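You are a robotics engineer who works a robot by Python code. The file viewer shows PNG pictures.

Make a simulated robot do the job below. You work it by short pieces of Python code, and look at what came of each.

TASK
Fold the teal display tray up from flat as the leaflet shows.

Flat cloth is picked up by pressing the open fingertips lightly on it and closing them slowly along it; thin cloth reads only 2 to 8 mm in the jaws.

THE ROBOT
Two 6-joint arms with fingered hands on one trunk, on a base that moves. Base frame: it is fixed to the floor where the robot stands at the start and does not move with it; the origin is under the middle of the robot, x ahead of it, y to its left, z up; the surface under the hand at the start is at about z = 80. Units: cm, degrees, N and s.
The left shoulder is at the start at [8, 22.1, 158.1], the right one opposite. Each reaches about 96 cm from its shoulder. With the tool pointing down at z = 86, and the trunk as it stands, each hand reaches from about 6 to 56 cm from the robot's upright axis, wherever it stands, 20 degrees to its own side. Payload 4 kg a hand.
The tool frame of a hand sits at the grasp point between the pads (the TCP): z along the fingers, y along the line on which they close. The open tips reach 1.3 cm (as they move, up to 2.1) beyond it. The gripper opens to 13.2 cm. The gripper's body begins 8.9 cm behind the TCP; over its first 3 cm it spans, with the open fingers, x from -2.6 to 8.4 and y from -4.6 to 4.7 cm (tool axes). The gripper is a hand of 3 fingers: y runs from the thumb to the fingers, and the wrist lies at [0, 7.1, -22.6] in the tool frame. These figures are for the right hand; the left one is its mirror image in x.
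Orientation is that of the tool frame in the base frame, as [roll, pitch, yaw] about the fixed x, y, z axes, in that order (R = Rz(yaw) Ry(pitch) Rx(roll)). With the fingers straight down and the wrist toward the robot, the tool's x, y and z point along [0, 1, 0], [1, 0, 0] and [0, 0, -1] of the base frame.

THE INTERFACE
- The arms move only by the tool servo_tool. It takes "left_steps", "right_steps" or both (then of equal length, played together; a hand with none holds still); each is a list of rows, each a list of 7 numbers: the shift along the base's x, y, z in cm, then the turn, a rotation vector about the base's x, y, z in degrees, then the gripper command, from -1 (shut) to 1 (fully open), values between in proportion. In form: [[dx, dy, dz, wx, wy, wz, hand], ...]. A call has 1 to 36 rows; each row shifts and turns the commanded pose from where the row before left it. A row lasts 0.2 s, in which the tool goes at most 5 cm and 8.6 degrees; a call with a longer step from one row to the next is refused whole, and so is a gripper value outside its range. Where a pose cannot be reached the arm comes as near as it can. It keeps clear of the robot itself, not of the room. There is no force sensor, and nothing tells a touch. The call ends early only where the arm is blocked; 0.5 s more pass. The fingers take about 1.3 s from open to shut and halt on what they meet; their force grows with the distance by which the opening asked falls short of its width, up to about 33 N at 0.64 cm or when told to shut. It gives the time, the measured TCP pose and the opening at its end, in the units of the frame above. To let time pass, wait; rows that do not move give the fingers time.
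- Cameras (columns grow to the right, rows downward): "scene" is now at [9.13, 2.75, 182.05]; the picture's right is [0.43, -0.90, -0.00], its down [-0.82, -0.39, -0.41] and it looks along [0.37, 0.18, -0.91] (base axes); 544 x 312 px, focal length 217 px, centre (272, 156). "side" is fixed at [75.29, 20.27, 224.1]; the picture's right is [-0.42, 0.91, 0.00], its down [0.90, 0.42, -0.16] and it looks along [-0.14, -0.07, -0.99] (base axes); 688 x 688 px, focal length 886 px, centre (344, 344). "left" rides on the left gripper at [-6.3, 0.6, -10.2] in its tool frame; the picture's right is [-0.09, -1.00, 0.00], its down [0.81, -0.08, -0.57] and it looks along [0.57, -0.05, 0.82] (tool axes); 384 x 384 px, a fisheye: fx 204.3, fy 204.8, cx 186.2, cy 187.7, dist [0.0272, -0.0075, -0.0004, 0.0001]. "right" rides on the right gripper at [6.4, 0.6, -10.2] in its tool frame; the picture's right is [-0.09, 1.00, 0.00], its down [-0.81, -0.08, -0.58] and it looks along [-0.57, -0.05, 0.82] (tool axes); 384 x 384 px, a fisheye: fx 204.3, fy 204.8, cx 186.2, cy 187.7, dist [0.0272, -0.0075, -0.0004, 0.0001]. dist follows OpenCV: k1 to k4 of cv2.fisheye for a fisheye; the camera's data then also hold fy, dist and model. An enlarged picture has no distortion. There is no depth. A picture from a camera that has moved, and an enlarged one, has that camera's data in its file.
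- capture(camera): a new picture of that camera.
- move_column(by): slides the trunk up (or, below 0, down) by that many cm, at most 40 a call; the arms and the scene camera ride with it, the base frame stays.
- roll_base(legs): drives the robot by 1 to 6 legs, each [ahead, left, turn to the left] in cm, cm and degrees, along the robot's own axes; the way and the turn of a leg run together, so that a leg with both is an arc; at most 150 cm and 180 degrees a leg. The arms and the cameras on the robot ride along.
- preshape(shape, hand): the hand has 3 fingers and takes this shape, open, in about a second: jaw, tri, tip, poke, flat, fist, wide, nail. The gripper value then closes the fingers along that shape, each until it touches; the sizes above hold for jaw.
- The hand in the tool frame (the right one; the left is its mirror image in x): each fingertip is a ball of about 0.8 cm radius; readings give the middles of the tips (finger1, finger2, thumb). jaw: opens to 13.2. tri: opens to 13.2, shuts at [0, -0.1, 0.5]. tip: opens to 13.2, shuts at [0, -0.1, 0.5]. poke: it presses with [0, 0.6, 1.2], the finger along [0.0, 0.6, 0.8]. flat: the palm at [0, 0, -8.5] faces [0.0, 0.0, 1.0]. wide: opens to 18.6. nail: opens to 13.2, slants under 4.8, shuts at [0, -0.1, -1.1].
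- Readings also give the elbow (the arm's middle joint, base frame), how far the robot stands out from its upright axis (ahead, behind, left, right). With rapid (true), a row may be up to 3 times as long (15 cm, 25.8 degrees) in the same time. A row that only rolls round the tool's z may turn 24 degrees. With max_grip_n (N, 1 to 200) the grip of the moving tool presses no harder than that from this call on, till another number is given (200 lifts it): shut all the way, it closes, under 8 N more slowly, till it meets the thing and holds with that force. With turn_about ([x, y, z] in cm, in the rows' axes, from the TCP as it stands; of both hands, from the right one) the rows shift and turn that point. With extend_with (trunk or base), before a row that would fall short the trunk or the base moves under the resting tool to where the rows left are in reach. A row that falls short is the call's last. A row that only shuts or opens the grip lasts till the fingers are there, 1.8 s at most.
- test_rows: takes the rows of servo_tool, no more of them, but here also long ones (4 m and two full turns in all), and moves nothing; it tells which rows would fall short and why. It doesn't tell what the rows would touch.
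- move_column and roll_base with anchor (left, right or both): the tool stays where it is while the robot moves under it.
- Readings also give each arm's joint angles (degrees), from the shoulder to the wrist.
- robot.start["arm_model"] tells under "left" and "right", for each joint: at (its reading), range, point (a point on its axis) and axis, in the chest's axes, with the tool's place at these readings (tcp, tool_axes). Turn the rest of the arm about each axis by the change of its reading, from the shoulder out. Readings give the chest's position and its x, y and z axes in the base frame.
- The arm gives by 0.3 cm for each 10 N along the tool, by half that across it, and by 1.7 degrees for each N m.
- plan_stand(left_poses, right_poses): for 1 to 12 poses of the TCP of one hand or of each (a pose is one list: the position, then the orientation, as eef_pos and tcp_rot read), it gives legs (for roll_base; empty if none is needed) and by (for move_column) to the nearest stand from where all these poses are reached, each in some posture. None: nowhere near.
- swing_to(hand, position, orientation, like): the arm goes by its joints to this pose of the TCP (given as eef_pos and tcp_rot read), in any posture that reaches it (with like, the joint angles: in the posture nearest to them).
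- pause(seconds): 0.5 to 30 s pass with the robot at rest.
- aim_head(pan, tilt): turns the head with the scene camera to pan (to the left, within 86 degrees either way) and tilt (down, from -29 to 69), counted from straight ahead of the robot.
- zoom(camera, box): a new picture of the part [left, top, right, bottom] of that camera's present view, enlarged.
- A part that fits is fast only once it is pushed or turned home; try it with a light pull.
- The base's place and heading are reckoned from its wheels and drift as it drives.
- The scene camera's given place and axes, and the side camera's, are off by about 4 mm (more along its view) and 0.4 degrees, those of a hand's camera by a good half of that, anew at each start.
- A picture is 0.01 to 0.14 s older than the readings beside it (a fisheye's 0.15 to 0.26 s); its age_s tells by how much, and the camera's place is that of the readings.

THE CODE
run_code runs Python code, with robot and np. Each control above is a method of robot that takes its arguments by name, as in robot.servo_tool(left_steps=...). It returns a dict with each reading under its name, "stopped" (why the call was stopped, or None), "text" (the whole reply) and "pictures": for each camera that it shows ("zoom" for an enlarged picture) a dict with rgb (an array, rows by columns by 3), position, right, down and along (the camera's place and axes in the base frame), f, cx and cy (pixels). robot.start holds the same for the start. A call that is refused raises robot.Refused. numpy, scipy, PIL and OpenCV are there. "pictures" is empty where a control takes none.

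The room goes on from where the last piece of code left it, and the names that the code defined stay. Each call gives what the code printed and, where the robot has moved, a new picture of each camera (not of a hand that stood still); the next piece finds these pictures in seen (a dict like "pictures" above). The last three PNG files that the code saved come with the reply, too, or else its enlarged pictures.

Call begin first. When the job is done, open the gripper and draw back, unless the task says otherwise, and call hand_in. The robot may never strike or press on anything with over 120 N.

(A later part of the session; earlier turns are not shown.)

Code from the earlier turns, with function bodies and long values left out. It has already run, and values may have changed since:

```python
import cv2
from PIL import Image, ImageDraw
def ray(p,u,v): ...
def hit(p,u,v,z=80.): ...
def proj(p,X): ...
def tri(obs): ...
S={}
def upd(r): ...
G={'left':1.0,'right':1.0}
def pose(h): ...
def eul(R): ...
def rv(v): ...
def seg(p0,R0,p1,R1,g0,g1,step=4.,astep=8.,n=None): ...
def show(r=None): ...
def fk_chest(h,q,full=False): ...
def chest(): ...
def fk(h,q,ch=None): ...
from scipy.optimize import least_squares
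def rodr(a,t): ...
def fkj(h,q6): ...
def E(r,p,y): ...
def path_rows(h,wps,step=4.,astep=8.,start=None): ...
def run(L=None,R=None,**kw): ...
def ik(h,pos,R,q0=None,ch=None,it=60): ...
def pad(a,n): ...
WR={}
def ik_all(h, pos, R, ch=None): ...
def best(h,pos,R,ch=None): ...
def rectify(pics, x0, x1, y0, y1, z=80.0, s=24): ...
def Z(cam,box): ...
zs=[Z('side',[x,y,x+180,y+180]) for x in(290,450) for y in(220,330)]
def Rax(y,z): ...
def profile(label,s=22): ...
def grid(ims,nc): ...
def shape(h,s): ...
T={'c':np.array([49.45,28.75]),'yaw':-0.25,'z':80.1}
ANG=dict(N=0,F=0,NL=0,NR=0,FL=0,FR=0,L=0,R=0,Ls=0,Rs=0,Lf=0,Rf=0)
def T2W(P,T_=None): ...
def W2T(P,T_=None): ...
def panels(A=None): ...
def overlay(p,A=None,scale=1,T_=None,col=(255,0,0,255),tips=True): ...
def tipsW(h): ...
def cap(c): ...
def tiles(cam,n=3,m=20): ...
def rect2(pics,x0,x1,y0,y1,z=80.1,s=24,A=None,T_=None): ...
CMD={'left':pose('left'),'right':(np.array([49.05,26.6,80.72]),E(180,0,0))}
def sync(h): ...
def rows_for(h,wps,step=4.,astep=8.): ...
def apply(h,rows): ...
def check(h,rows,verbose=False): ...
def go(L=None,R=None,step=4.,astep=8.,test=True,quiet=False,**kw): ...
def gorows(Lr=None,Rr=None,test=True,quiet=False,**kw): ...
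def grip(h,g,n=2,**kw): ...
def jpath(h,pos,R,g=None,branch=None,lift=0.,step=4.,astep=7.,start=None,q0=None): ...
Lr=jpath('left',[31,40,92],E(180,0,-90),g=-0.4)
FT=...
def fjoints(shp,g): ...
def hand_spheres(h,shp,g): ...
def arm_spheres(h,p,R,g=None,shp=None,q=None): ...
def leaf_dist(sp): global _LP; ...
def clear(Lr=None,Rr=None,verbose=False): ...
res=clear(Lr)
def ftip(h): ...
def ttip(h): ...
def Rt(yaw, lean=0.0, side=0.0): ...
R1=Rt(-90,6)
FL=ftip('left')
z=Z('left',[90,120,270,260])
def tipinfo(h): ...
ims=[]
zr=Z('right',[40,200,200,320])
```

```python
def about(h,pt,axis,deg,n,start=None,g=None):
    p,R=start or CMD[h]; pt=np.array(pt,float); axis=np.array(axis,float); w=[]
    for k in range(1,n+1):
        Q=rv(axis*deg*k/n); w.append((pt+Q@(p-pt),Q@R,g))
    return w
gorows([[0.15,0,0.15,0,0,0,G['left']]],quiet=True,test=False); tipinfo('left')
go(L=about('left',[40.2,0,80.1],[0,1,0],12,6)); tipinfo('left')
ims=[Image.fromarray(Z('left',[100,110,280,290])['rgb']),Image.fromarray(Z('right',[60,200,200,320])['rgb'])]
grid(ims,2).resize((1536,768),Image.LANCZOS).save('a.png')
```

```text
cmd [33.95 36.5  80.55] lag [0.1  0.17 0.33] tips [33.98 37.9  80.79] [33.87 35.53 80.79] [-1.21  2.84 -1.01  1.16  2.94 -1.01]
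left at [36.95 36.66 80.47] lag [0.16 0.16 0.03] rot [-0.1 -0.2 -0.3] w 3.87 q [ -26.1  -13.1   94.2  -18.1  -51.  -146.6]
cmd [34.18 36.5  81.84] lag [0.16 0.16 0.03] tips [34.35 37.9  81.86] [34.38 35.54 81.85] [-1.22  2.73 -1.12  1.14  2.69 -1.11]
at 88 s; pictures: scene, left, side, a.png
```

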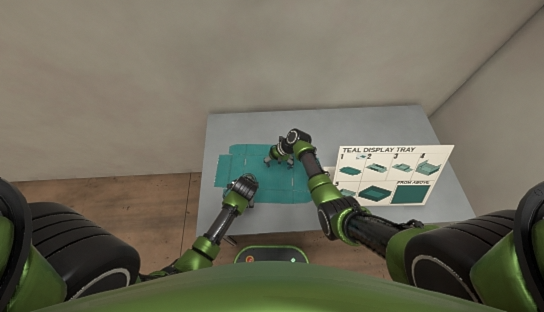

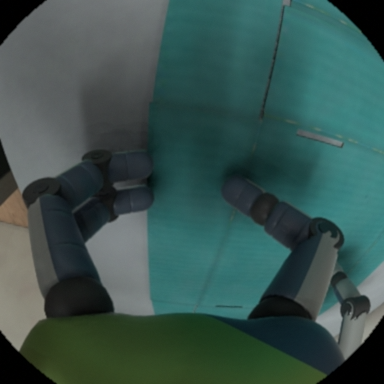

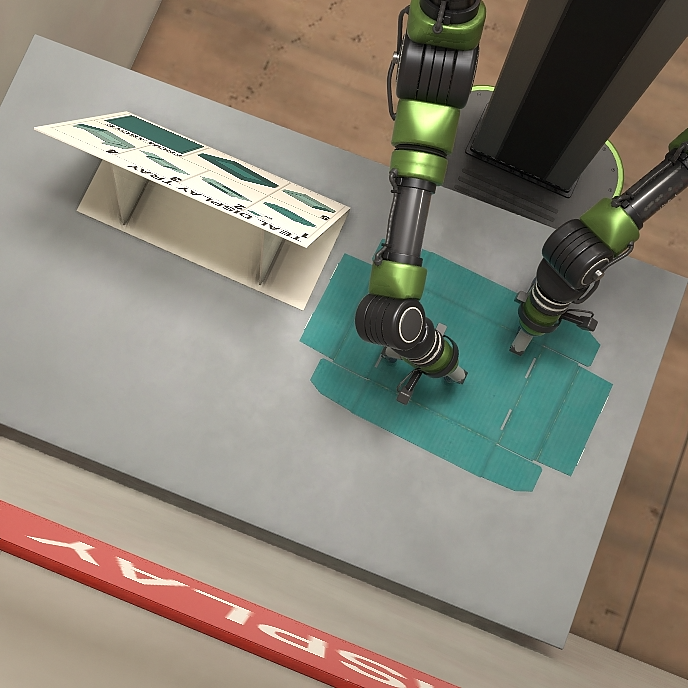

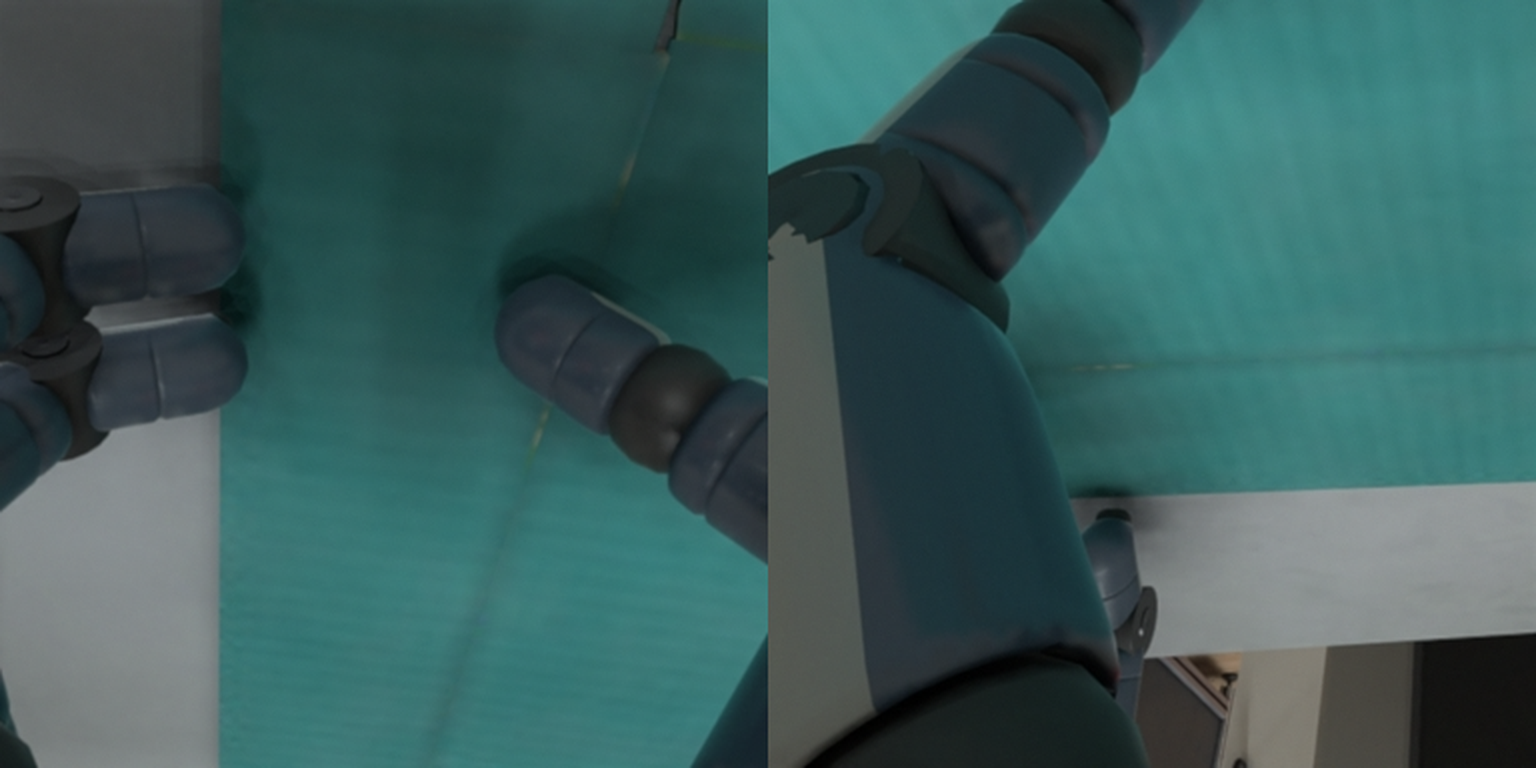

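```python
go(L=[(CMD['left'][0]+[-1,0,3],None)])
go(L=[([33,56,100],Rt(-90,0))])
SOFF=np.array([-0.4,0.2,0.])
_Z=Z
def Z(cam,box):
    p=dict(_Z(cam,box))
    if cam=='side': p['position']=np.array(p['position'])+SOFF
    return p
def cap(c):
    p=dict(robot.capture(camera=c)['pictures'][c])
    if c=='side': p['position']=np.array(p['position'])+SOFF
    return p
def zoomW(cam,pts,m=8):
    p=cap(cam); uv=proj(p,pts); H,W=p['rgb'].shape[:2]
    lo=np.maximum(uv.min(0)-m,0); hi=np.minimum(uv.max(0)+m,[W,H])
    return Z(cam,[lo[0],lo[1],hi[0],hi[1]])
def tealness(rgb):
    f=rgb.astype(np.float32)+1; r,g,b=f[...,0],f[...,1],f[...,2]
    return np.clip((np.minimum(g,b*1.15)-r)/g,0,1)*((b/g)<1.08)
def fit(pics,keys=('x','y','yaw'),A=None,T0=None,rng=(1.5,0.6,0.3),use=None,verbose=True):
    A={**ANG,**(A or {})}; T0=dict(T0 or T); T0['c']=np.array(T0['c'],float)
    def unpack(v):
        T_=dict(T0); T_['c']=T0['c'].copy(); A_=dict(A)
        for k,x in zip(keys,v):
            if k=='x':T_['c'][0]=x
            elif k=='y':T_['c'][1]=x
            elif k in('yaw','z'):T_[k]=x
            else:A_[k]=x
        return T_,A_
    v=np.array([T0['c'][0] if k=='x' else T0['c'][1] if k=='y' else T0[k] if k in('yaw','z') else A[k] for k in keys],float); v0=v.copy()
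    P0=panels(A); samp=[]
    for k,poly in P0.items():
        if k.startswith('slot') or (use and k not in use): continue
        for i in range(len(poly)):
            L_=np.linalg.norm(poly[(i+1)%len(poly)]-poly[i])
            if L_>1.5: samp+=[(k,i,t) for t in np.arange(0.4,L_-0.3,0.5)/L_]
    def pts(v,dt=0):
        T_,A_=unpack(v); P=panels(A_)
        return T2W(np.array([P[k][i]+(P[k][(i+1)%len(P[k])]-P[k][i])*(t+dt) for k,i,t in samp]),T_)
    TM=[cv2.GaussianBlur(tealness(p['rgb']),(0,0),0.8) for p in pics]
    for R_ in rng:
        obs=[]; X=pts(v); X2=pts(v,0.01)
        for p,tm in zip(pics,TM):
            uv=proj(p,X); d=proj(p,X2)-uv; d/=np.linalg.norm(d,axis=1)[:,None]+1e-9; nrm=np.c_[-d[:,1],d[:,0]]
            sc_=p['f']/np.linalg.norm(X-p['position'],axis=1); ss=np.linspace(-1,1,41)*(R_+0.15)
            U=uv[:,None]+nrm[:,None]*(ss[None,:,None]*sc_[:,None,None])
            prof=cv2.remap(tm,(U[...,0]-.5).astype(np.float32),(U[...,1]-.5).astype(np.float32),cv2.INTER_LINEAR,borderValue=np.nan,borderMode=cv2.BORDER_CONSTANT)
            idx=[];tg=[]
            for j in range(len(X)):
                pr=prof[j]
                if np.isnan(pr).any() or (X[j]-p['position'])@p['along']<1: continue
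                a,b=pr[:3].mean(),pr[-3:].mean()
                if max(a,b)<0.3 or min(a,b)>0.13: continue
                th=(a+b)/2; s_=np.where((pr[:-1]-th)*(pr[1:]-th)<0)[0]
                if len(s_)!=1: continue
                k=s_[0]; s0=ss[k]+(ss[k+1]-ss[k])*(th-pr[k])/(pr[k+1]-pr[k]); idx.append(j); tg.append(uv[j]+nrm[j]*s0*sc_[j])
            if idx: obs.append((p,np.array(idx),np.array(tg),nrm[idx],sc_[idx]))
        def res(v):
            X=pts(v); return np.concatenate([((proj(p,X[i])-tg)*n).sum(1)/s_ for p,i,tg,n,s_ in obs]+[(v-v0)*0.002])
        o=least_squares(res,v,loss='cauchy',f_scale=max(R_/4,0.06)); v=o.x
    rr=res(v)[:-len(v)]
    if verbose: print('fit',{k:round(float(x),2) for k,x in zip(keys,v)},'n',len(rr),'inl',int((abs(rr)<0.12).sum()))
    return unpack(v)
def allpts(A=None,T_=None): return T2W(np.vstack(list(panels(A).values())),T_)
zs=zoomW('side',allpts(),25); T,_=fit([zs]); overlay(zs,scale=1.4).save('a.png')
```

```text
left at [35.91 36.65 83.49] lag [0.12 0.15 0.05] rot [-0.1 -0.2 -0.3] w 3.85 q [ -26.9  -15.5  101.3  -17.5  -55.7 -147.5]
Traceback (most recent call last):
  File "code32", line 3, in <module>
    go(L=[([33,56,100],Rt(-90,0))])
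    ~~^^^^^^^^^^^^^^^^^^^^^^^^^^^^^
  File "code26", line 18, in go
    return gorows(Lr,Rr,test,quiet,**kw)
  File "code26", line 29, in gorows
    if 'every row' not in t: raise RuntimeError('not in reach (chunk %d): '%i+t)
                             ^^^^^^^^^^^^^^^^^^^^^^^^^^^^^^^^^^^^^^^^^^^^^^^^^^^
RuntimeError: not in reach (chunk 0): left hand would fall short: row 4, 5, 6, 7 (row 4: joint 6 at its end (1 is at the shoulder); short by 1.3 cm and 0.0 degrees; the last pose is in reach with the trunk moved by -5.0 cm; with extend_with the robot looks for a place from which the rows are in reach)
left fingertips at the last pose, as now bent (base frame): [[30.3, 57.4, 101.2], [30.4, 55.0, 101.2], [36.0, 56.2, 101.2]]
at 89 s; pictures: scene, left, side
```

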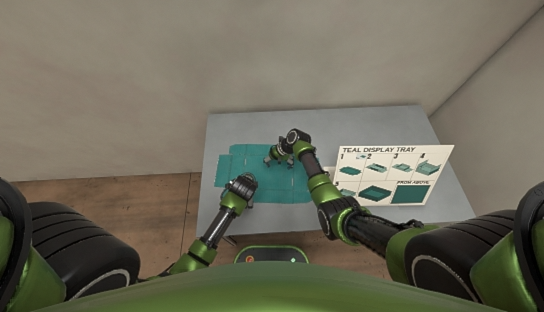

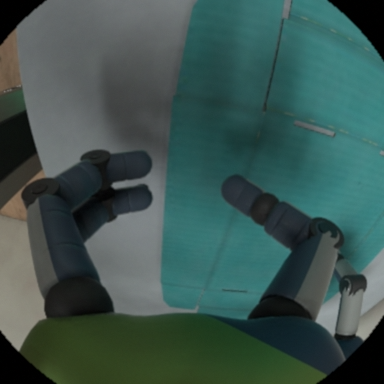

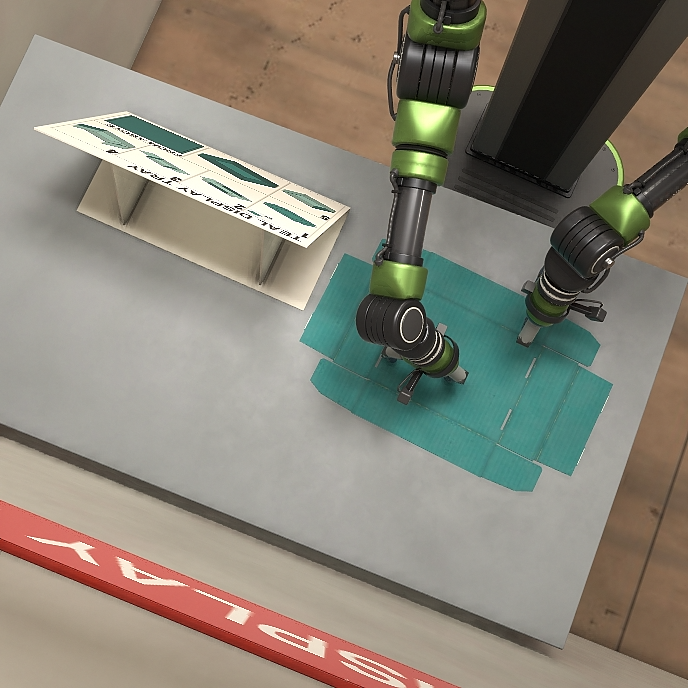

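```python
go(L=[(CMD['left'][0]+[-1,2,8],None)])
Lr=jpath('left',[42,72,100],Rt(180,0),lift=4)
res=clear(Lr)
if res['arms'][0]>2 and res['left table'][0]>5: gorows(Lr)
SOFF=np.array([-0.4,0.2,0.])
_Z=Z
def Z(cam,box):
    p=dict(_Z(cam,box))
    if cam=='side': p['position']=np.array(p['position'])+SOFF
    return p
def cap(c):
    p=dict(robot.capture(camera=c)['pictures'][c])
    if c=='side': p['position']=np.array(p['position'])+SOFF
    return p
def zoomW(cam,pts,m=8):
    p=cap(cam); uv=proj(p,pts); H,W=p['rgb'].shape[:2]
    lo=np.maximum(uv.min(0)-m,0); hi=np.minimum(uv.max(0)+m,[W,H])
    return Z(cam,[lo[0],lo[1],hi[0],hi[1]])
def tealness(rgb):
    f=rgb.astype(np.float32)+1; r,g,b=f[...,0],f[...,1],f[...,2]
    return (np.clip((np.minimum(g,b*1.15)-r)/g,0,1)*((b/g)<1.08)).astype(np.float32)
def fit(pics,keys=('x','y','yaw'),A=None,T0=None,rng=(1.5,0.6,0.3),use=None,verbose=True):
    A={**ANG,**(A or {})}; T0=dict(T0 or T); T0['c']=np.array(T0['c'],float)
    def unpack(v):
        T_=dict(T0); T_['c']=T0['c'].copy(); A_=dict(A)
        for k,x in zip(keys,v):
            if k=='x':T_['c'][0]=x
            elif k=='y':T_['c'][1]=x
            elif k in('yaw','z'):T_[k]=x
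            else:A_[k]=x
        return T_,A_
    v=np.array([T0['c'][0] if k=='x' else T0['c'][1] if k=='y' else T0[k] if k in('yaw','z') else A[k] for k in keys],float); v0=v.copy()
    P0=panels(A); samp=[]
    for k,poly in P0.items():
        if k.startswith('slot') or (use and k not in use): continue
        for i in range(len(poly)):
            L_=np.linalg.norm(poly[(i+1)%len(poly)]-poly[i])
            if L_>1.5: samp+=[(k,i,t) for t in np.arange(0.4,L_-0.3,0.5)/L_]
    def pts(v,dt=0):
        T_,A_=unpack(v); P=panels(A_)
        return T2W(np.array([P[k][i]+(P[k][(i+1)%len(P[k])]-P[k][i])*(t+dt) for k,i,t in samp]),T_)
    TM=[cv2.GaussianBlur(tealness(p['rgb']),(0,0),0.8) for p in pics]
    for R_ in rng:
        obs=[]; X=pts(v); X2=pts(v,0.01)
        for p,tm in zip(pics,TM):
            uv=proj(p,X); d=proj(p,X2)-uv; d/=np.linalg.norm(d,axis=1)[:,None]+1e-9; nrm=np.c_[-d[:,1],d[:,0]]
            sc_=p['f']/np.linalg.norm(X-p['position'],axis=1); ss=np.linspace(-1,1,41)*(R_+0.15)
            U=uv[:,None]+nrm[:,None]*(ss[None,:,None]*sc_[:,None,None])
            prof=cv2.remap(tm,(U[...,0]-.5).astype(np.float32),(U[...,1]-.5).astype(np.float32),cv2.INTER_LINEAR,borderValue=np.nan,borderMode=cv2.BORDER_CONSTANT)
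            idx=[];tg=[]
            for j in range(len(X)):
                pr=prof[j]
                if np.isnan(pr).any() or (X[j]-p['position'])@p['along']<1: continue
                a,b=pr[:3].mean(),pr[-3:].mean()
                if max(a,b)<0.3 or min(a,b)>0.13: continue
                th=(a+b)/2; s_=np.where((pr[:-1]-th)*(pr[1:]-th)<0)[0]
                if len(s_)!=1: continue
                k=s_[0]; s0=ss[k]+(ss[k+1]-ss[k])*(th-pr[k])/(pr[k+1]-pr[k]); idx.append(j); tg.append(uv[j]+nrm[j]*s0*sc_[j])
            if idx: obs.append((p,np.array(idx),np.array(tg),nrm[idx],sc_[idx]))
        def res(v):
            X=pts(v); return np.concatenate([((proj(p,X[i])-tg)*n).sum(1)/s_ for p,i,tg,n,s_ in obs]+[(v-v0)*0.002])
        o=least_squares(res,v,loss='cauchy',f_scale=max(R_/4,0.06)); v=o.x
    rr=res(v)[:-len(v)]
    if verbose: print('fit',{k:round(float(x),2) for k,x in zip(keys,v)},'n',len(rr),'inl',int((abs(rr)<0.12).sum()))
    return unpack(v)
def allpts(A=None,T_=None): return T2W(np.vstack(list(panels(A).values())),T_)
zs=zoomW('side',allpts(),25); T,_=fit([zs]); overlay(zs,scale=1.4).save('a.png')
```

```text
left at [34.99 38.6  91.49] lag [0.2  0.1  0.05] rot [-0.2 -0.2 -0.3] w 3.85 q [ -23.9  -19.   117.5  -13.9  -67.1 -154.7]
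Traceback (most recent call last):
  File "code33", line 3, in <module>
    Lr=jpath('left',[42,72,100],Rt(180,0),lift=4)
  File "code27", line 7, in jpath
    if not sols: raise RuntimeError('no ik %s'%ik_all(h,pos,R))
                 ^^^^^^^^^^^^^^^^^^^^^^^^^^^^^^^^^^^^^^^^^^^^^^
RuntimeError: no ik [(array([  39.74,   14.54,   94.65,   39.97, -129.99,   70.84]), np.float64(-14.990182611636442)), (array([  39.75,   14.56,   94.61, -140.04,  129.99, -109.18]), np.float64(-14.986820235961233))]
at 90 s; pictures: scene, left, side
```

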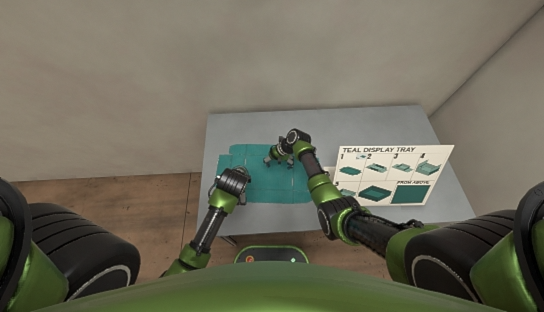

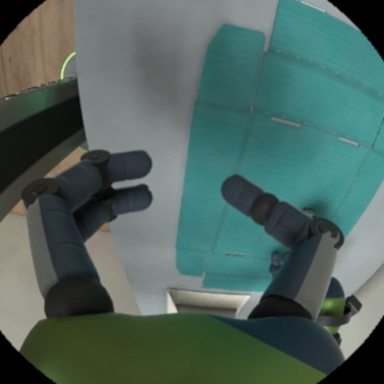

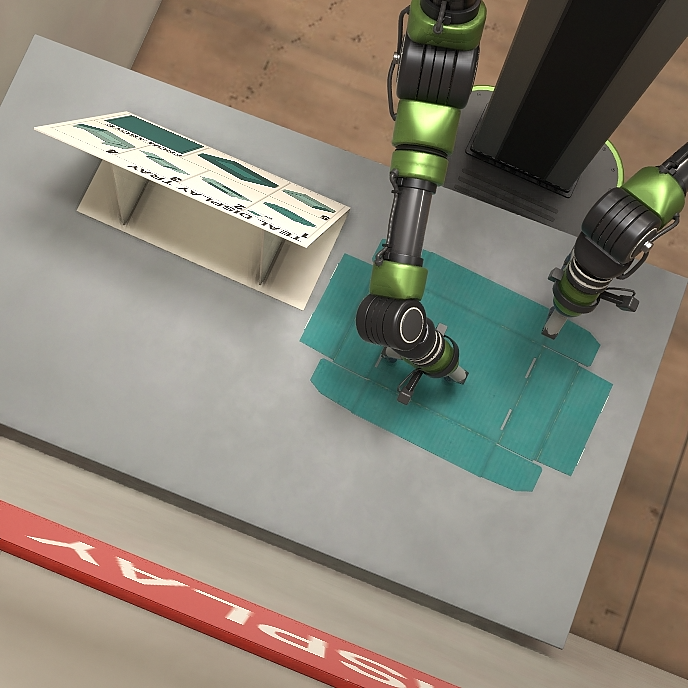

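```python
SOFF=np.array([-0.4,0.2,0.])
def Z(cam,box):
    p=dict(robot.zoom(camera=cam,box=[float(b) for b in box])['pictures']['zoom'])
    if cam=='side': p['position']=np.array(p['position'])+SOFF
    return p
def cap(c):
    p=dict(robot.capture(camera=c)['pictures'][c])
    if c=='side': p['position']=np.array(p['position'])+SOFF
    return p
def zoomW(cam,pts,m=8):
    p=cap(cam); uv=proj(p,pts); H,W=p['rgb'].shape[:2]
    lo=np.maximum(uv.min(0)-m,0); hi=np.minimum(uv.max(0)+m,[W,H])
    return Z(cam,[lo[0],lo[1],hi[0],hi[1]])
def tealness(rgb):
    f=rgb.astype(np.float32)+1; r,g,b=f[...,0],f[...,1],f[...,2]
    return (np.clip((np.minimum(g,b*1.15)-r)/g,0,1)*((b/g)<1.08)).astype(np.float32)
def fit(pics,keys=('x','y','yaw'),A=None,T0=None,rng=(1.5,0.6,0.3),use=None,verbose=True):
    A={**ANG,**(A or {})}; T0=dict(T0 or T); T0['c']=np.array(T0['c'],float)
    def unpack(v):
        T_=dict(T0); T_['c']=T0['c'].copy(); A_=dict(A)
        for k,x in zip(keys,v):
            if k=='x':T_['c'][0]=x
            elif k=='y':T_['c'][1]=x
            elif k in('yaw','z'):T_[k]=x
            else:A_[k]=x
        return T_,A_
    v=np.array([T0['c'][0] if k=='x' else T0['c'][1] if k=='y' else T0[k] if k in('yaw','z') else A[k] for k in keys],float); v0=v.copy()
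    P0=panels(A); samp=[]
    for k,poly in P0.items():
        if k.startswith('slot') or (use and k not in use): continue
        for i in range(len(poly)):
            L_=np.linalg.norm(poly[(i+1)%len(poly)]-poly[i])
            if L_>1.5: samp+=[(k,i,t) for t in np.arange(0.4,L_-0.3,0.5)/L_]
    def pts(v,dt=0):
        T_,A_=unpack(v); P=panels(A_)
        return T2W(np.array([P[k][i]+(P[k][(i+1)%len(P[k])]-P[k][i])*(t+dt) for k,i,t in samp]),T_)
    TM=[cv2.GaussianBlur(tealness(p['rgb']),(0,0),0.8) for p in pics]
    for R_ in rng:
        obs=[]; X=pts(v); X2=pts(v,0.01)
        for p,tm in zip(pics,TM):
            uv=proj(p,X); d=proj(p,X2)-uv; d/=np.linalg.norm(d,axis=1)[:,None]+1e-9; nrm=np.c_[-d[:,1],d[:,0]]
            sc_=p['f']/np.linalg.norm(X-p['position'],axis=1); ss=np.linspace(-1,1,41)*(R_+0.15)
            U=uv[:,None]+nrm[:,None]*(ss[None,:,None]*sc_[:,None,None])
            prof=cv2.remap(tm,(U[...,0]-.5).astype(np.float32),(U[...,1]-.5).astype(np.float32),cv2.INTER_LINEAR,borderValue=np.nan,borderMode=cv2.BORDER_CONSTANT)
            idx=[];tg=[]
            for j in range(len(X)):
                pr=prof[j]
                if np.isnan(pr).any() or (X[j]-p['position'])@p['along']<1: continue
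                a,b=pr[:3].mean(),pr[-3:].mean()
                if max(a,b)<0.3 or min(a,b)>0.13: continue
                th=(a+b)/2; s_=np.where((pr[:-1]-th)*(pr[1:]-th)<0)[0]
                if len(s_)!=1: continue
                k=s_[0]; s0=ss[k]+(ss[k+1]-ss[k])*(th-pr[k])/(pr[k+1]-pr[k]); idx.append(j); tg.append(uv[j]+nrm[j]*s0*sc_[j])
            if idx: obs.append((p,np.array(idx),np.array(tg),nrm[idx],sc_[idx]))
        def res(v):
            X=pts(v); return np.concatenate([((proj(p,X[i])-tg)*n).sum(1)/s_ for p,i,tg,n,s_ in obs]+[(v-v0)*0.002])
        o=least_squares(res,v,loss='cauchy',f_scale=max(R_/4,0.06)); v=o.x
    rr=res(v)[:-len(v)]
    if verbose: print('fit',{k:round(float(x),2) for k,x in zip(keys,v)},'n',len(rr),'inl',int((abs(rr)<0.12).sum()))
    return unpack(v)
def allpts(A=None,T_=None): return T2W(np.vstack(list(panels(A).values())),T_)
def qpose(h,q):
    c,C=chest(); p,R,_,_=fkj(h,np.array(q,float)); return c+C@p,C@R
pp,Rp=qpose('left',[22,0,105,10,-85,60]); print(pp,eul(Rp))
Lr=jpath('left',pp,Rp,lift=3)
res=clear(Lr)
if res['arms'][0]>2 and res['left table'][0]>5: gorows(Lr)
zs=zoomW('side',allpts(),25); T,_=fit([zs]); overlay(zs,scale=1.4).save('a.png')
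```

```text
[50.9  71.71 98.  ] [138.39  22.4  170.96]
left jpath 38 rows; q [ -24.25  -18.44  116.73  -14.24  -67.43 -154.07] -> [ 22.   0. 105.  10. -85.  60.] box [34.79 35.19 91.44] [ 57.27  71.71 102.69]
{'left leaflet': (29.1, 'f12', 8), 'left table': (11.8, 'thtip', 0), 'left joint': (23.2, '', 0), 'arms': (9.1, 'f1tip/neck', 11)}
left at [51.22 71.88 98.08] lag [0.32 0.17 0.08] rot [ 0.13 -0.33 -0.09] w 3.85 q [ 22.4  -0.4 105.8  10.2 -85.   59.5]
fit {'x': 49.38, 'y': 28.8, 'yaw': -1.73} n 330 inl 248
at 99 s; pictures: scene, left, side, a.png
```

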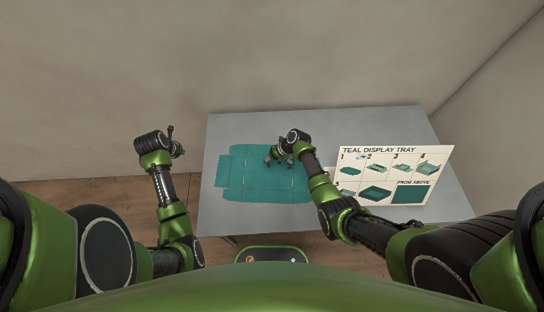

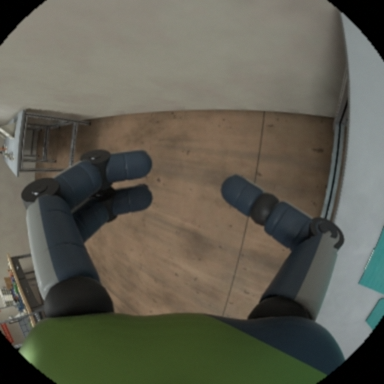

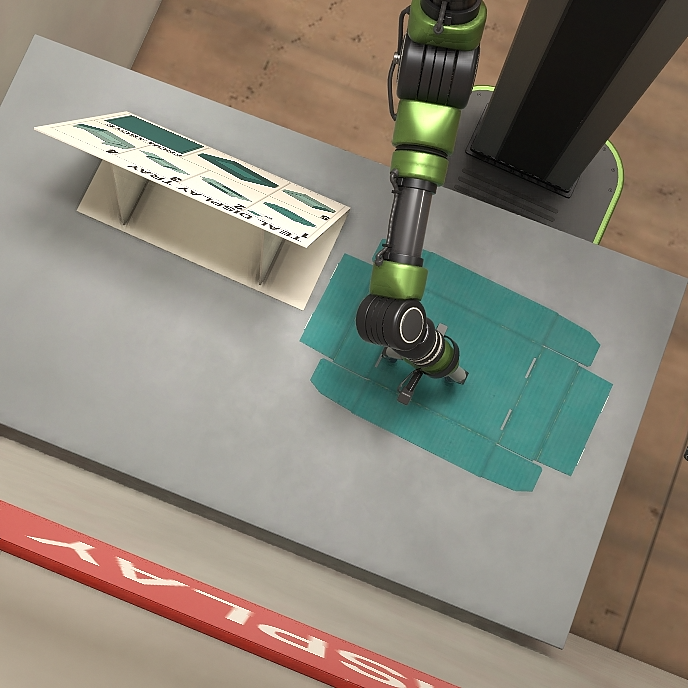

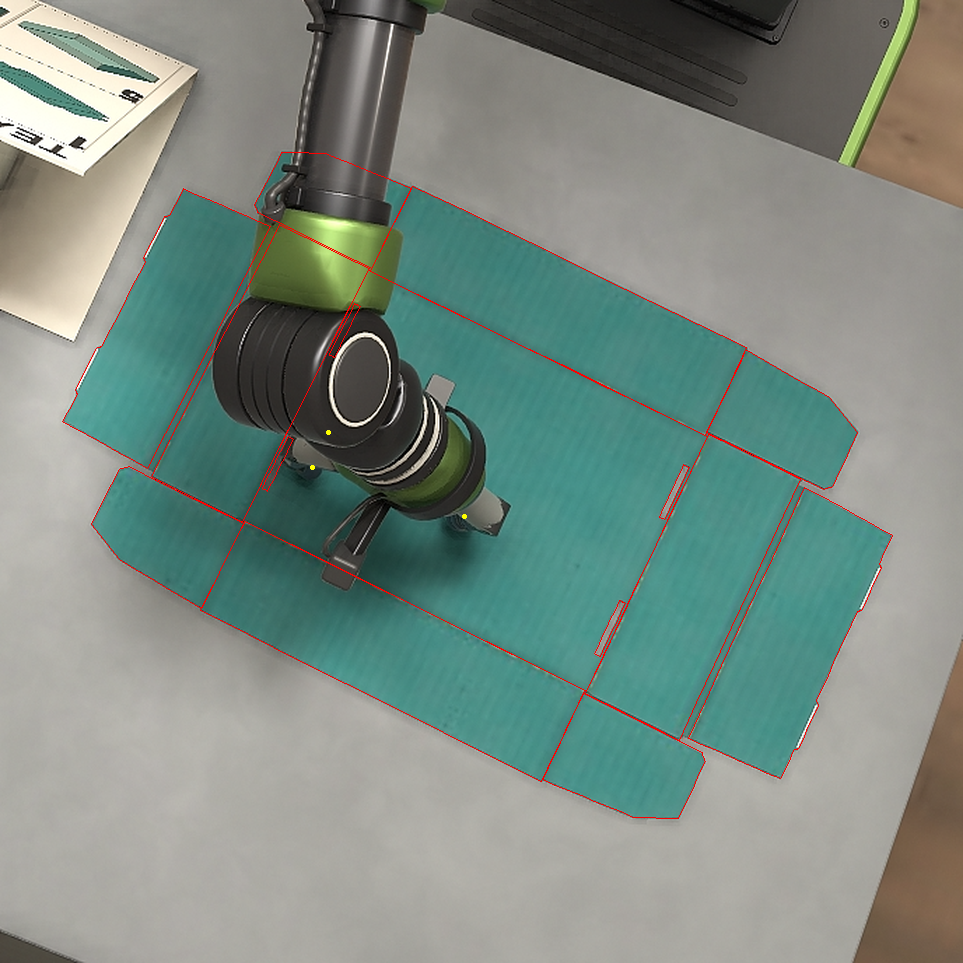

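```python
go(R=[([52,24,84],None),([49.4,28.8,84],Rt(-40),1.0)])
go(R=[([49.4,28.8,81.05],None,None,5)])
go(R=[([47.4,35.8,81.05],None)],step=0.8)
T['c']=T['c']+[-2,7]
zs=zoomW('side',allpts(),25); T,_=fit([zs]); overlay(zs,scale=1.2).save('a.png')
```

```text
right at [49.36 28.77 83.93] lag [-0.04 -0.03 -0.07] rot [ 0.41  0.18 -0.  ] w 12.99 q [-25.4   7.1  77.7  21.  -49.3 147. ]
right at [49.41 28.92 81.39] lag [0.01 0.12 0.34] rot [ 0.41  0.18 -0.  ] w 13.18 q [-25.4   8.5  71.5  22.7 -44.8 144.5]
right at [47.45 35.87 81.39] lag [0.05 0.07 0.34] rot [0.06 0.08 0.  ] w 13.12 q [-34.9  11.6  67.6  14.8 -41.  157.2]
fit {'x': 47.64, 'y': 35.43, 'yaw': -1.93} n 318 inl 239
at 105 s; pictures: scene, right, side, a.png
```

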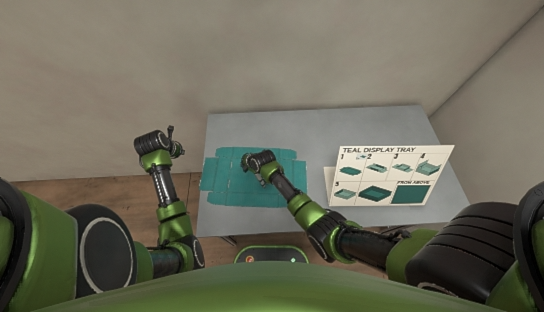

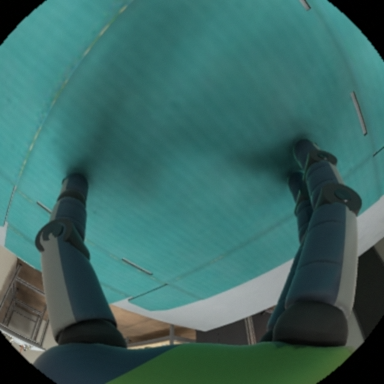

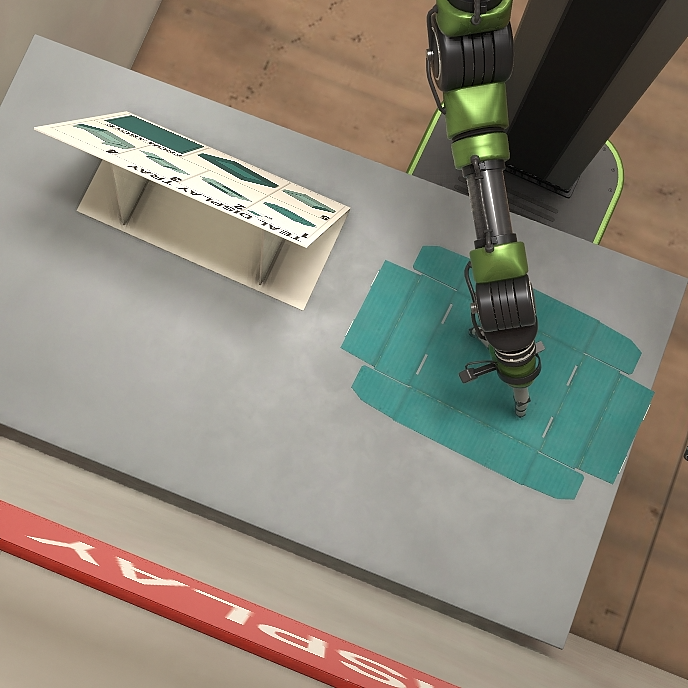

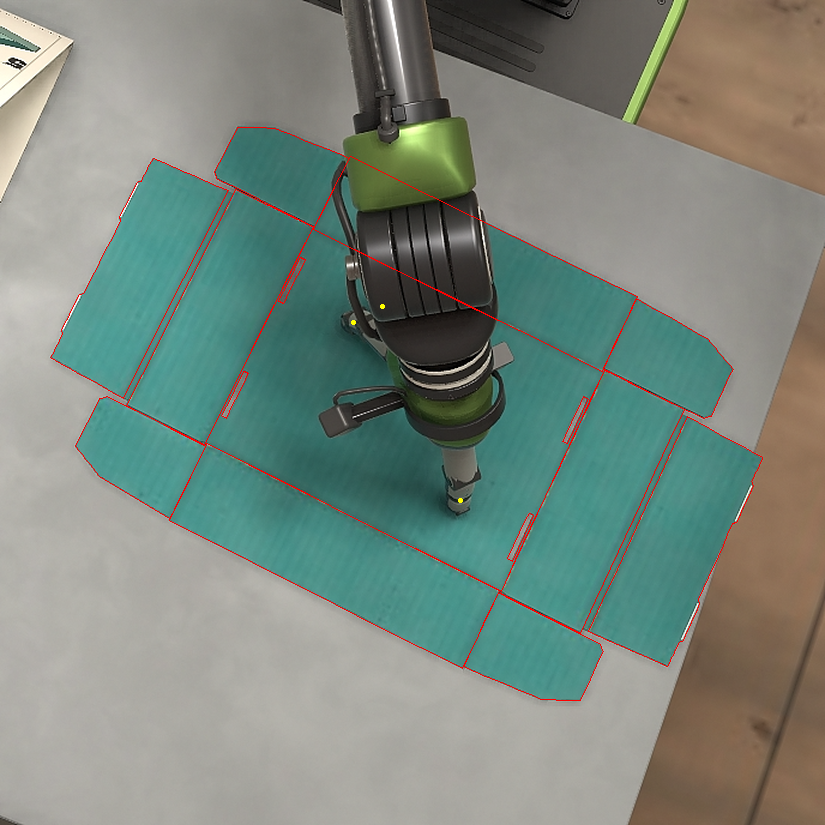

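```python
Rr=rows_for('right',[([43,35.5,81.05],Rt(56))],step=1,astep=3.5); print(check('right',Rr)); clear(None,Rr)
gorows(None,Rr)
T['c']=np.array([43.3,35.3]); T['yaw']=93
zs=zoomW('side',allpts(),25); T,_=fit([zs],rng=(3,1.5,.6,.3)); overlay(zs,scale=1.2).save('a.png')
```

```text
(array([-31.9 ,  23.87,  48.66,  36.04, -91.17,  60.76]), 20.9, 0.0)
{'right leaflet': (17.9, 'fore', 17), 'right table': (-0.3, 'f1tip', 0), 'right joint': (20.9, '', 0), 'arms': (20.2, 'th1/cam', 27)}
right at [43.1  35.76 81.46] lag [0.1  0.26 0.41] rot [-0.22  0.03 -0.7 ] w 13.2 q [-32.2  22.6  51.5  36.2 -91.9  62.5]
fit {'x': 44.32, 'y': 34.12, 'yaw': 88.77} n 173 inl 98
at 111 s; pictures: scene, right, side, a.png
```

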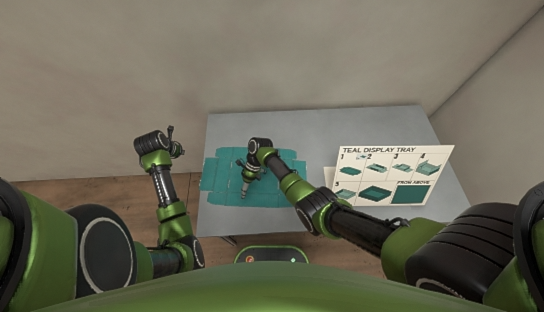

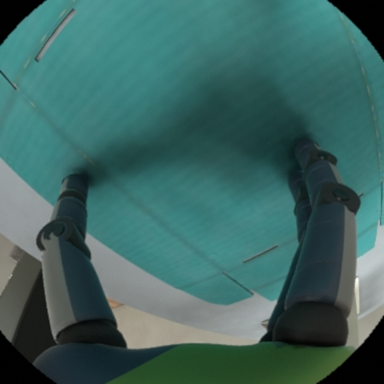

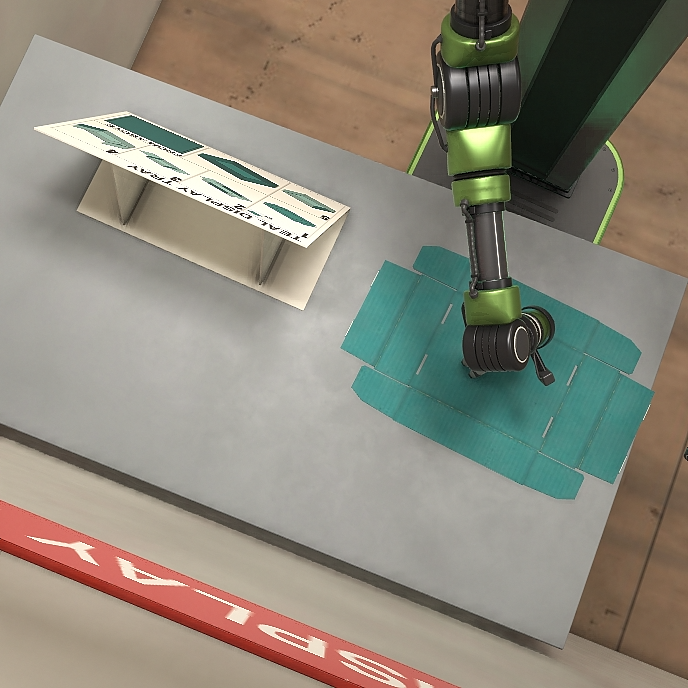

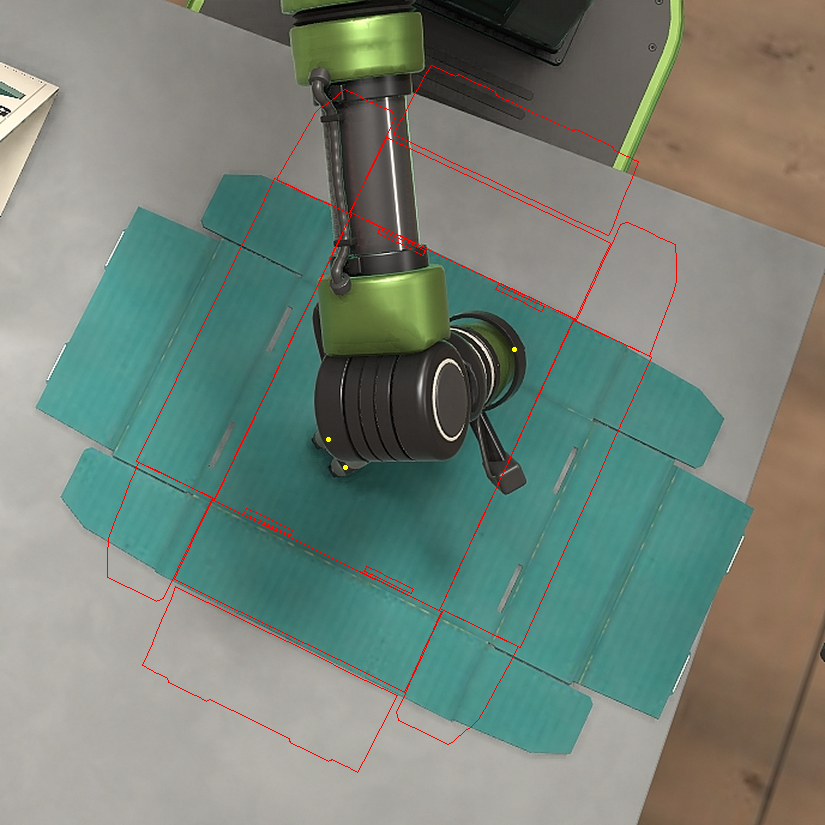

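```python
go(R=[(CMD['right'][0]+[0,0,3],None)])
T['c']=np.array([47.6,35.4]); T['yaw']=-1.9
zs=zoomW('side',allpts(),25); T,_=fit([zs])
p0=T2W([0,-14.9,0]); 
for cz_ in(150,153,155):
    ch=(np.array([-1.2,27.3,cz_]),np.eye(3)); print(cz_,best('right',[p0[0],p0[1],81.05],Rt(88),ch),best('right',[p0[0],p0[1],84],Rt(88),ch),best('right',[p0[0],p0[1],84],Rt(78),ch))
```

```text
right at [42.89 35.4  83.81] lag [-0.11 -0.1  -0.24] rot [-0.3   0.45 -0.  ] w 13.15 q [-32.1  20.5  59.2  36.4 -97.1  65.3]
fit {'x': 47.65, 'y': 35.43, 'yaw': -1.9} n 320 inl 242
150 4.3864643445750175 -1.989370626578534 0.008516624489757874
153 12.57375400657456 4.504452765700265 6.163899957105187
155 17.63481302268112 9.664950361026513 10.988305221428021
at 112 s; pictures: scene, right, side, 187_zoom.png
```

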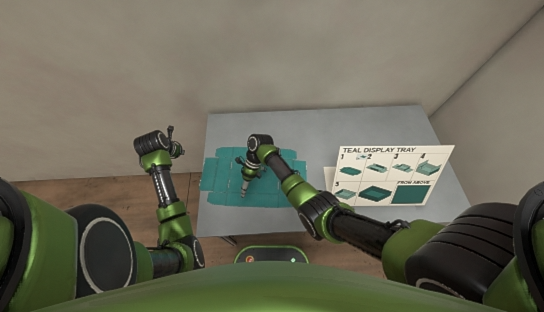

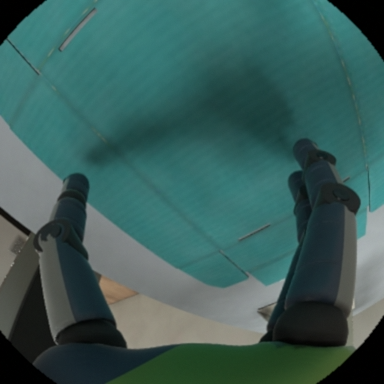

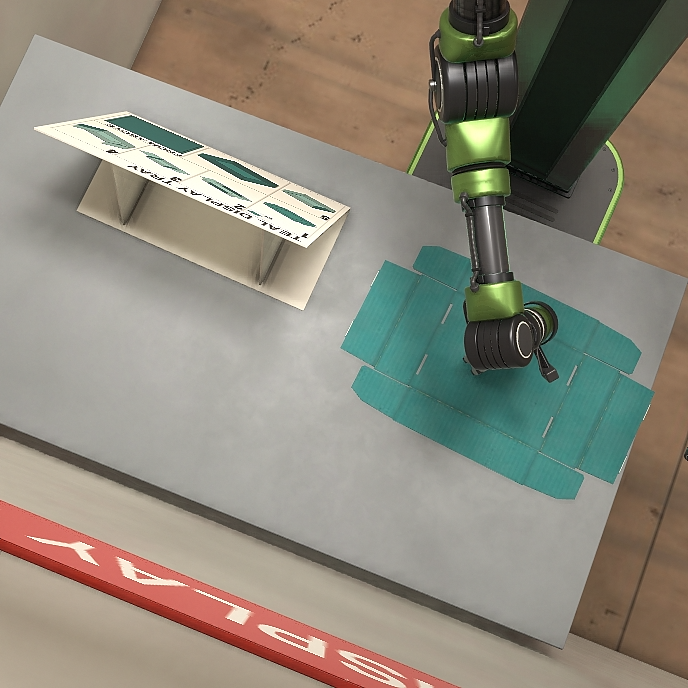

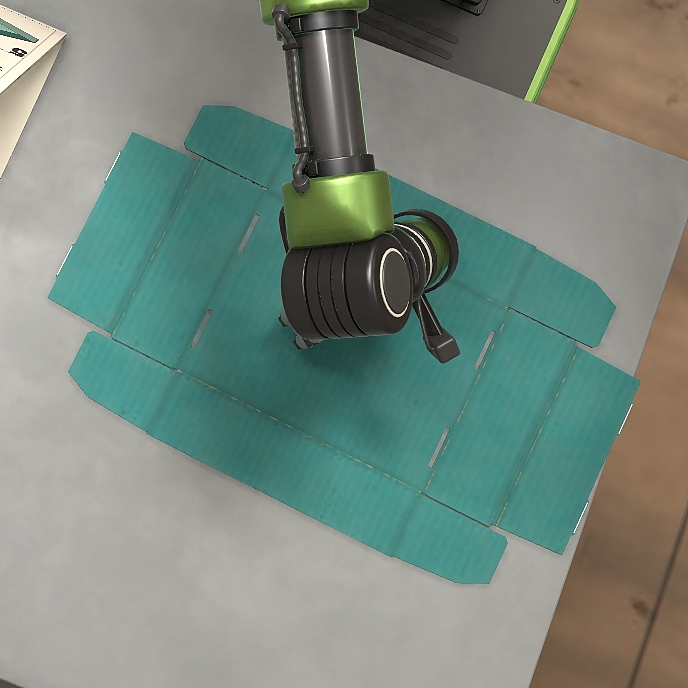

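```python
def column(by):
    r=upd(robot.move_column(by=by)); sync('left'); sync('right'); print('chest',S['chest position']); return r
column(3)
go(R=[([p0[0],p0[1],83.5],Rt(88))])
go(R=[([p0[0],p0[1],81.05],None,None,4)])
cen=np.r_[T['c'],0]
go(R=about('right',cen,[0,0,1],-30,10))
T['yaw']-=30
zs=zoomW('side',allpts(),25); T,_=fit([zs],rng=(3,1.5,.6,.3)); overlay(zs,scale=1.2).save('a.png')
```

```text
chest [-1.08, 27.25, 152.78]
right at [46.95 20.26 83.54] lag [-0.2  -0.28  0.04] rot [ 0.4  -0.11 -0.1 ] w 13.15 q [ -17.3   22.1   51.4   13.5 -110.9   19.8]
right at [47.28 20.29 81.35] lag [ 0.13 -0.25  0.3 ] rot [ 0.29 -0.21 -0.  ] w 13.14 q [ -17.3   26.    40.5   12.9 -104.2   18.1]
right at [40.12 22.76 81.32] lag [ 0.35 -0.02  0.27] rot [ 0.23 -0.38  0.4 ] w 13.15 q [ -19.5    8.6   66.2   30.7 -100.3   49.8]
fit {'x': 47.92, 'y': 35.73, 'yaw': -31.0} n 315 inl 244
at 120 s; pictures: scene, right, left, side, a.png
```

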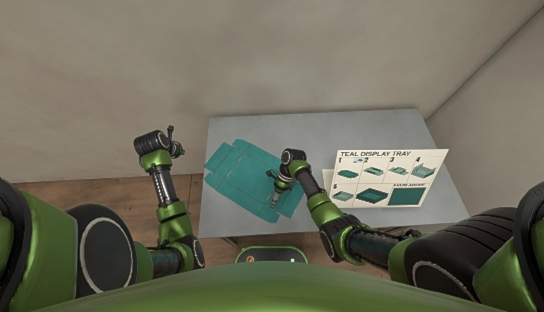

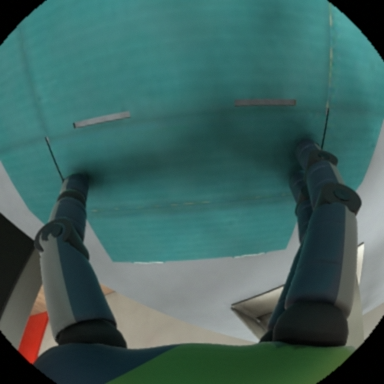

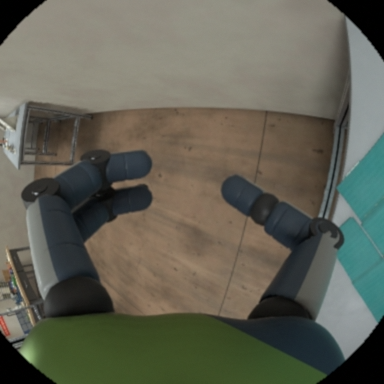

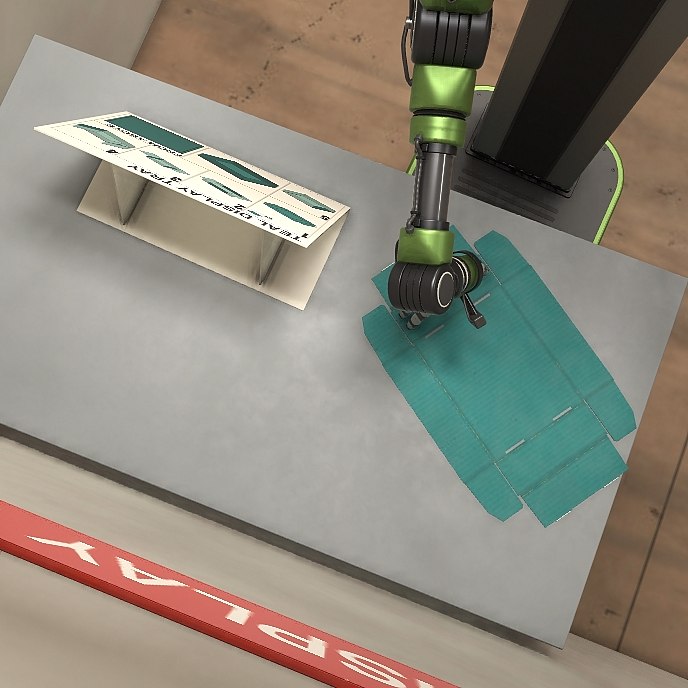

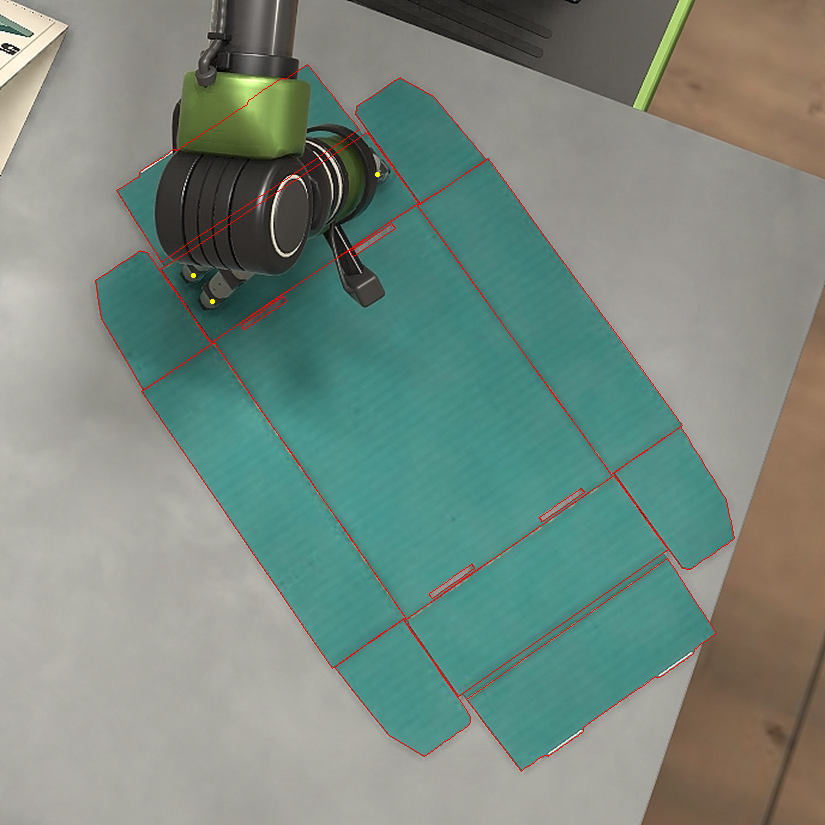

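```python
go(R=about('right',np.r_[T['c'],0],[0,0,1],-55.3,18))
T['yaw']-=55.3
zs=zoomW('side',allpts(),25); T,_=fit([zs],rng=(3,1.5,.6,.3))
go(R=[(CMD['right'][0]+[0,0,9],None)])
def base(legs,**kw):
    r=upd(robot.roll_base(legs=legs,**kw)); sync('left'); sync('right'); print('base',r['stopped'],r['robot x, y, heading']); return r
base([[-13,7.5,0],[0,0,3.8]])
show()
zs=zoomW('side',allpts(),25); T,_=fit([zs]); overlay(zs,scale=1.2).save('a.png')
```

```text
right at [32.81 35.12 81.34] lag [0.17 0.06 0.29] rot [-0.27 -0.61  0.2 ] w 13.1 q [-41.5  -2.1  78.8  37.  -55.1 112.7]
fit {'x': 48.04, 'y': 36.02, 'yaw': -85.03} n 322 inl 249
right at [32.62 34.88 90.09] lag [-0.02 -0.18  0.04] rot [-0.07 -0.6  -0.1 ] w 13.1 q [-41.3  -5.5  97.4  32.4 -67.6 122.5]
base None [-14.83, 34.55, 3.6]
left [ 35.11  82.64 100.93] [138.1  22.6 174.2] w 3.85 q [ 22.3  -0.4   0.  105.8  10.1 -85.   59.5]
right [18.88 44.67 90.1 ] [179.8  -0.4   6.3] w 13.1 q [-41.3  -5.4   0.   97.3  32.4 -67.7 122.6]
fit {'x': 48.03, 'y': 36.07, 'yaw': -85.35} n 334 inl 267
at 127 s; pictures: scene, right, left, side, a.png
```

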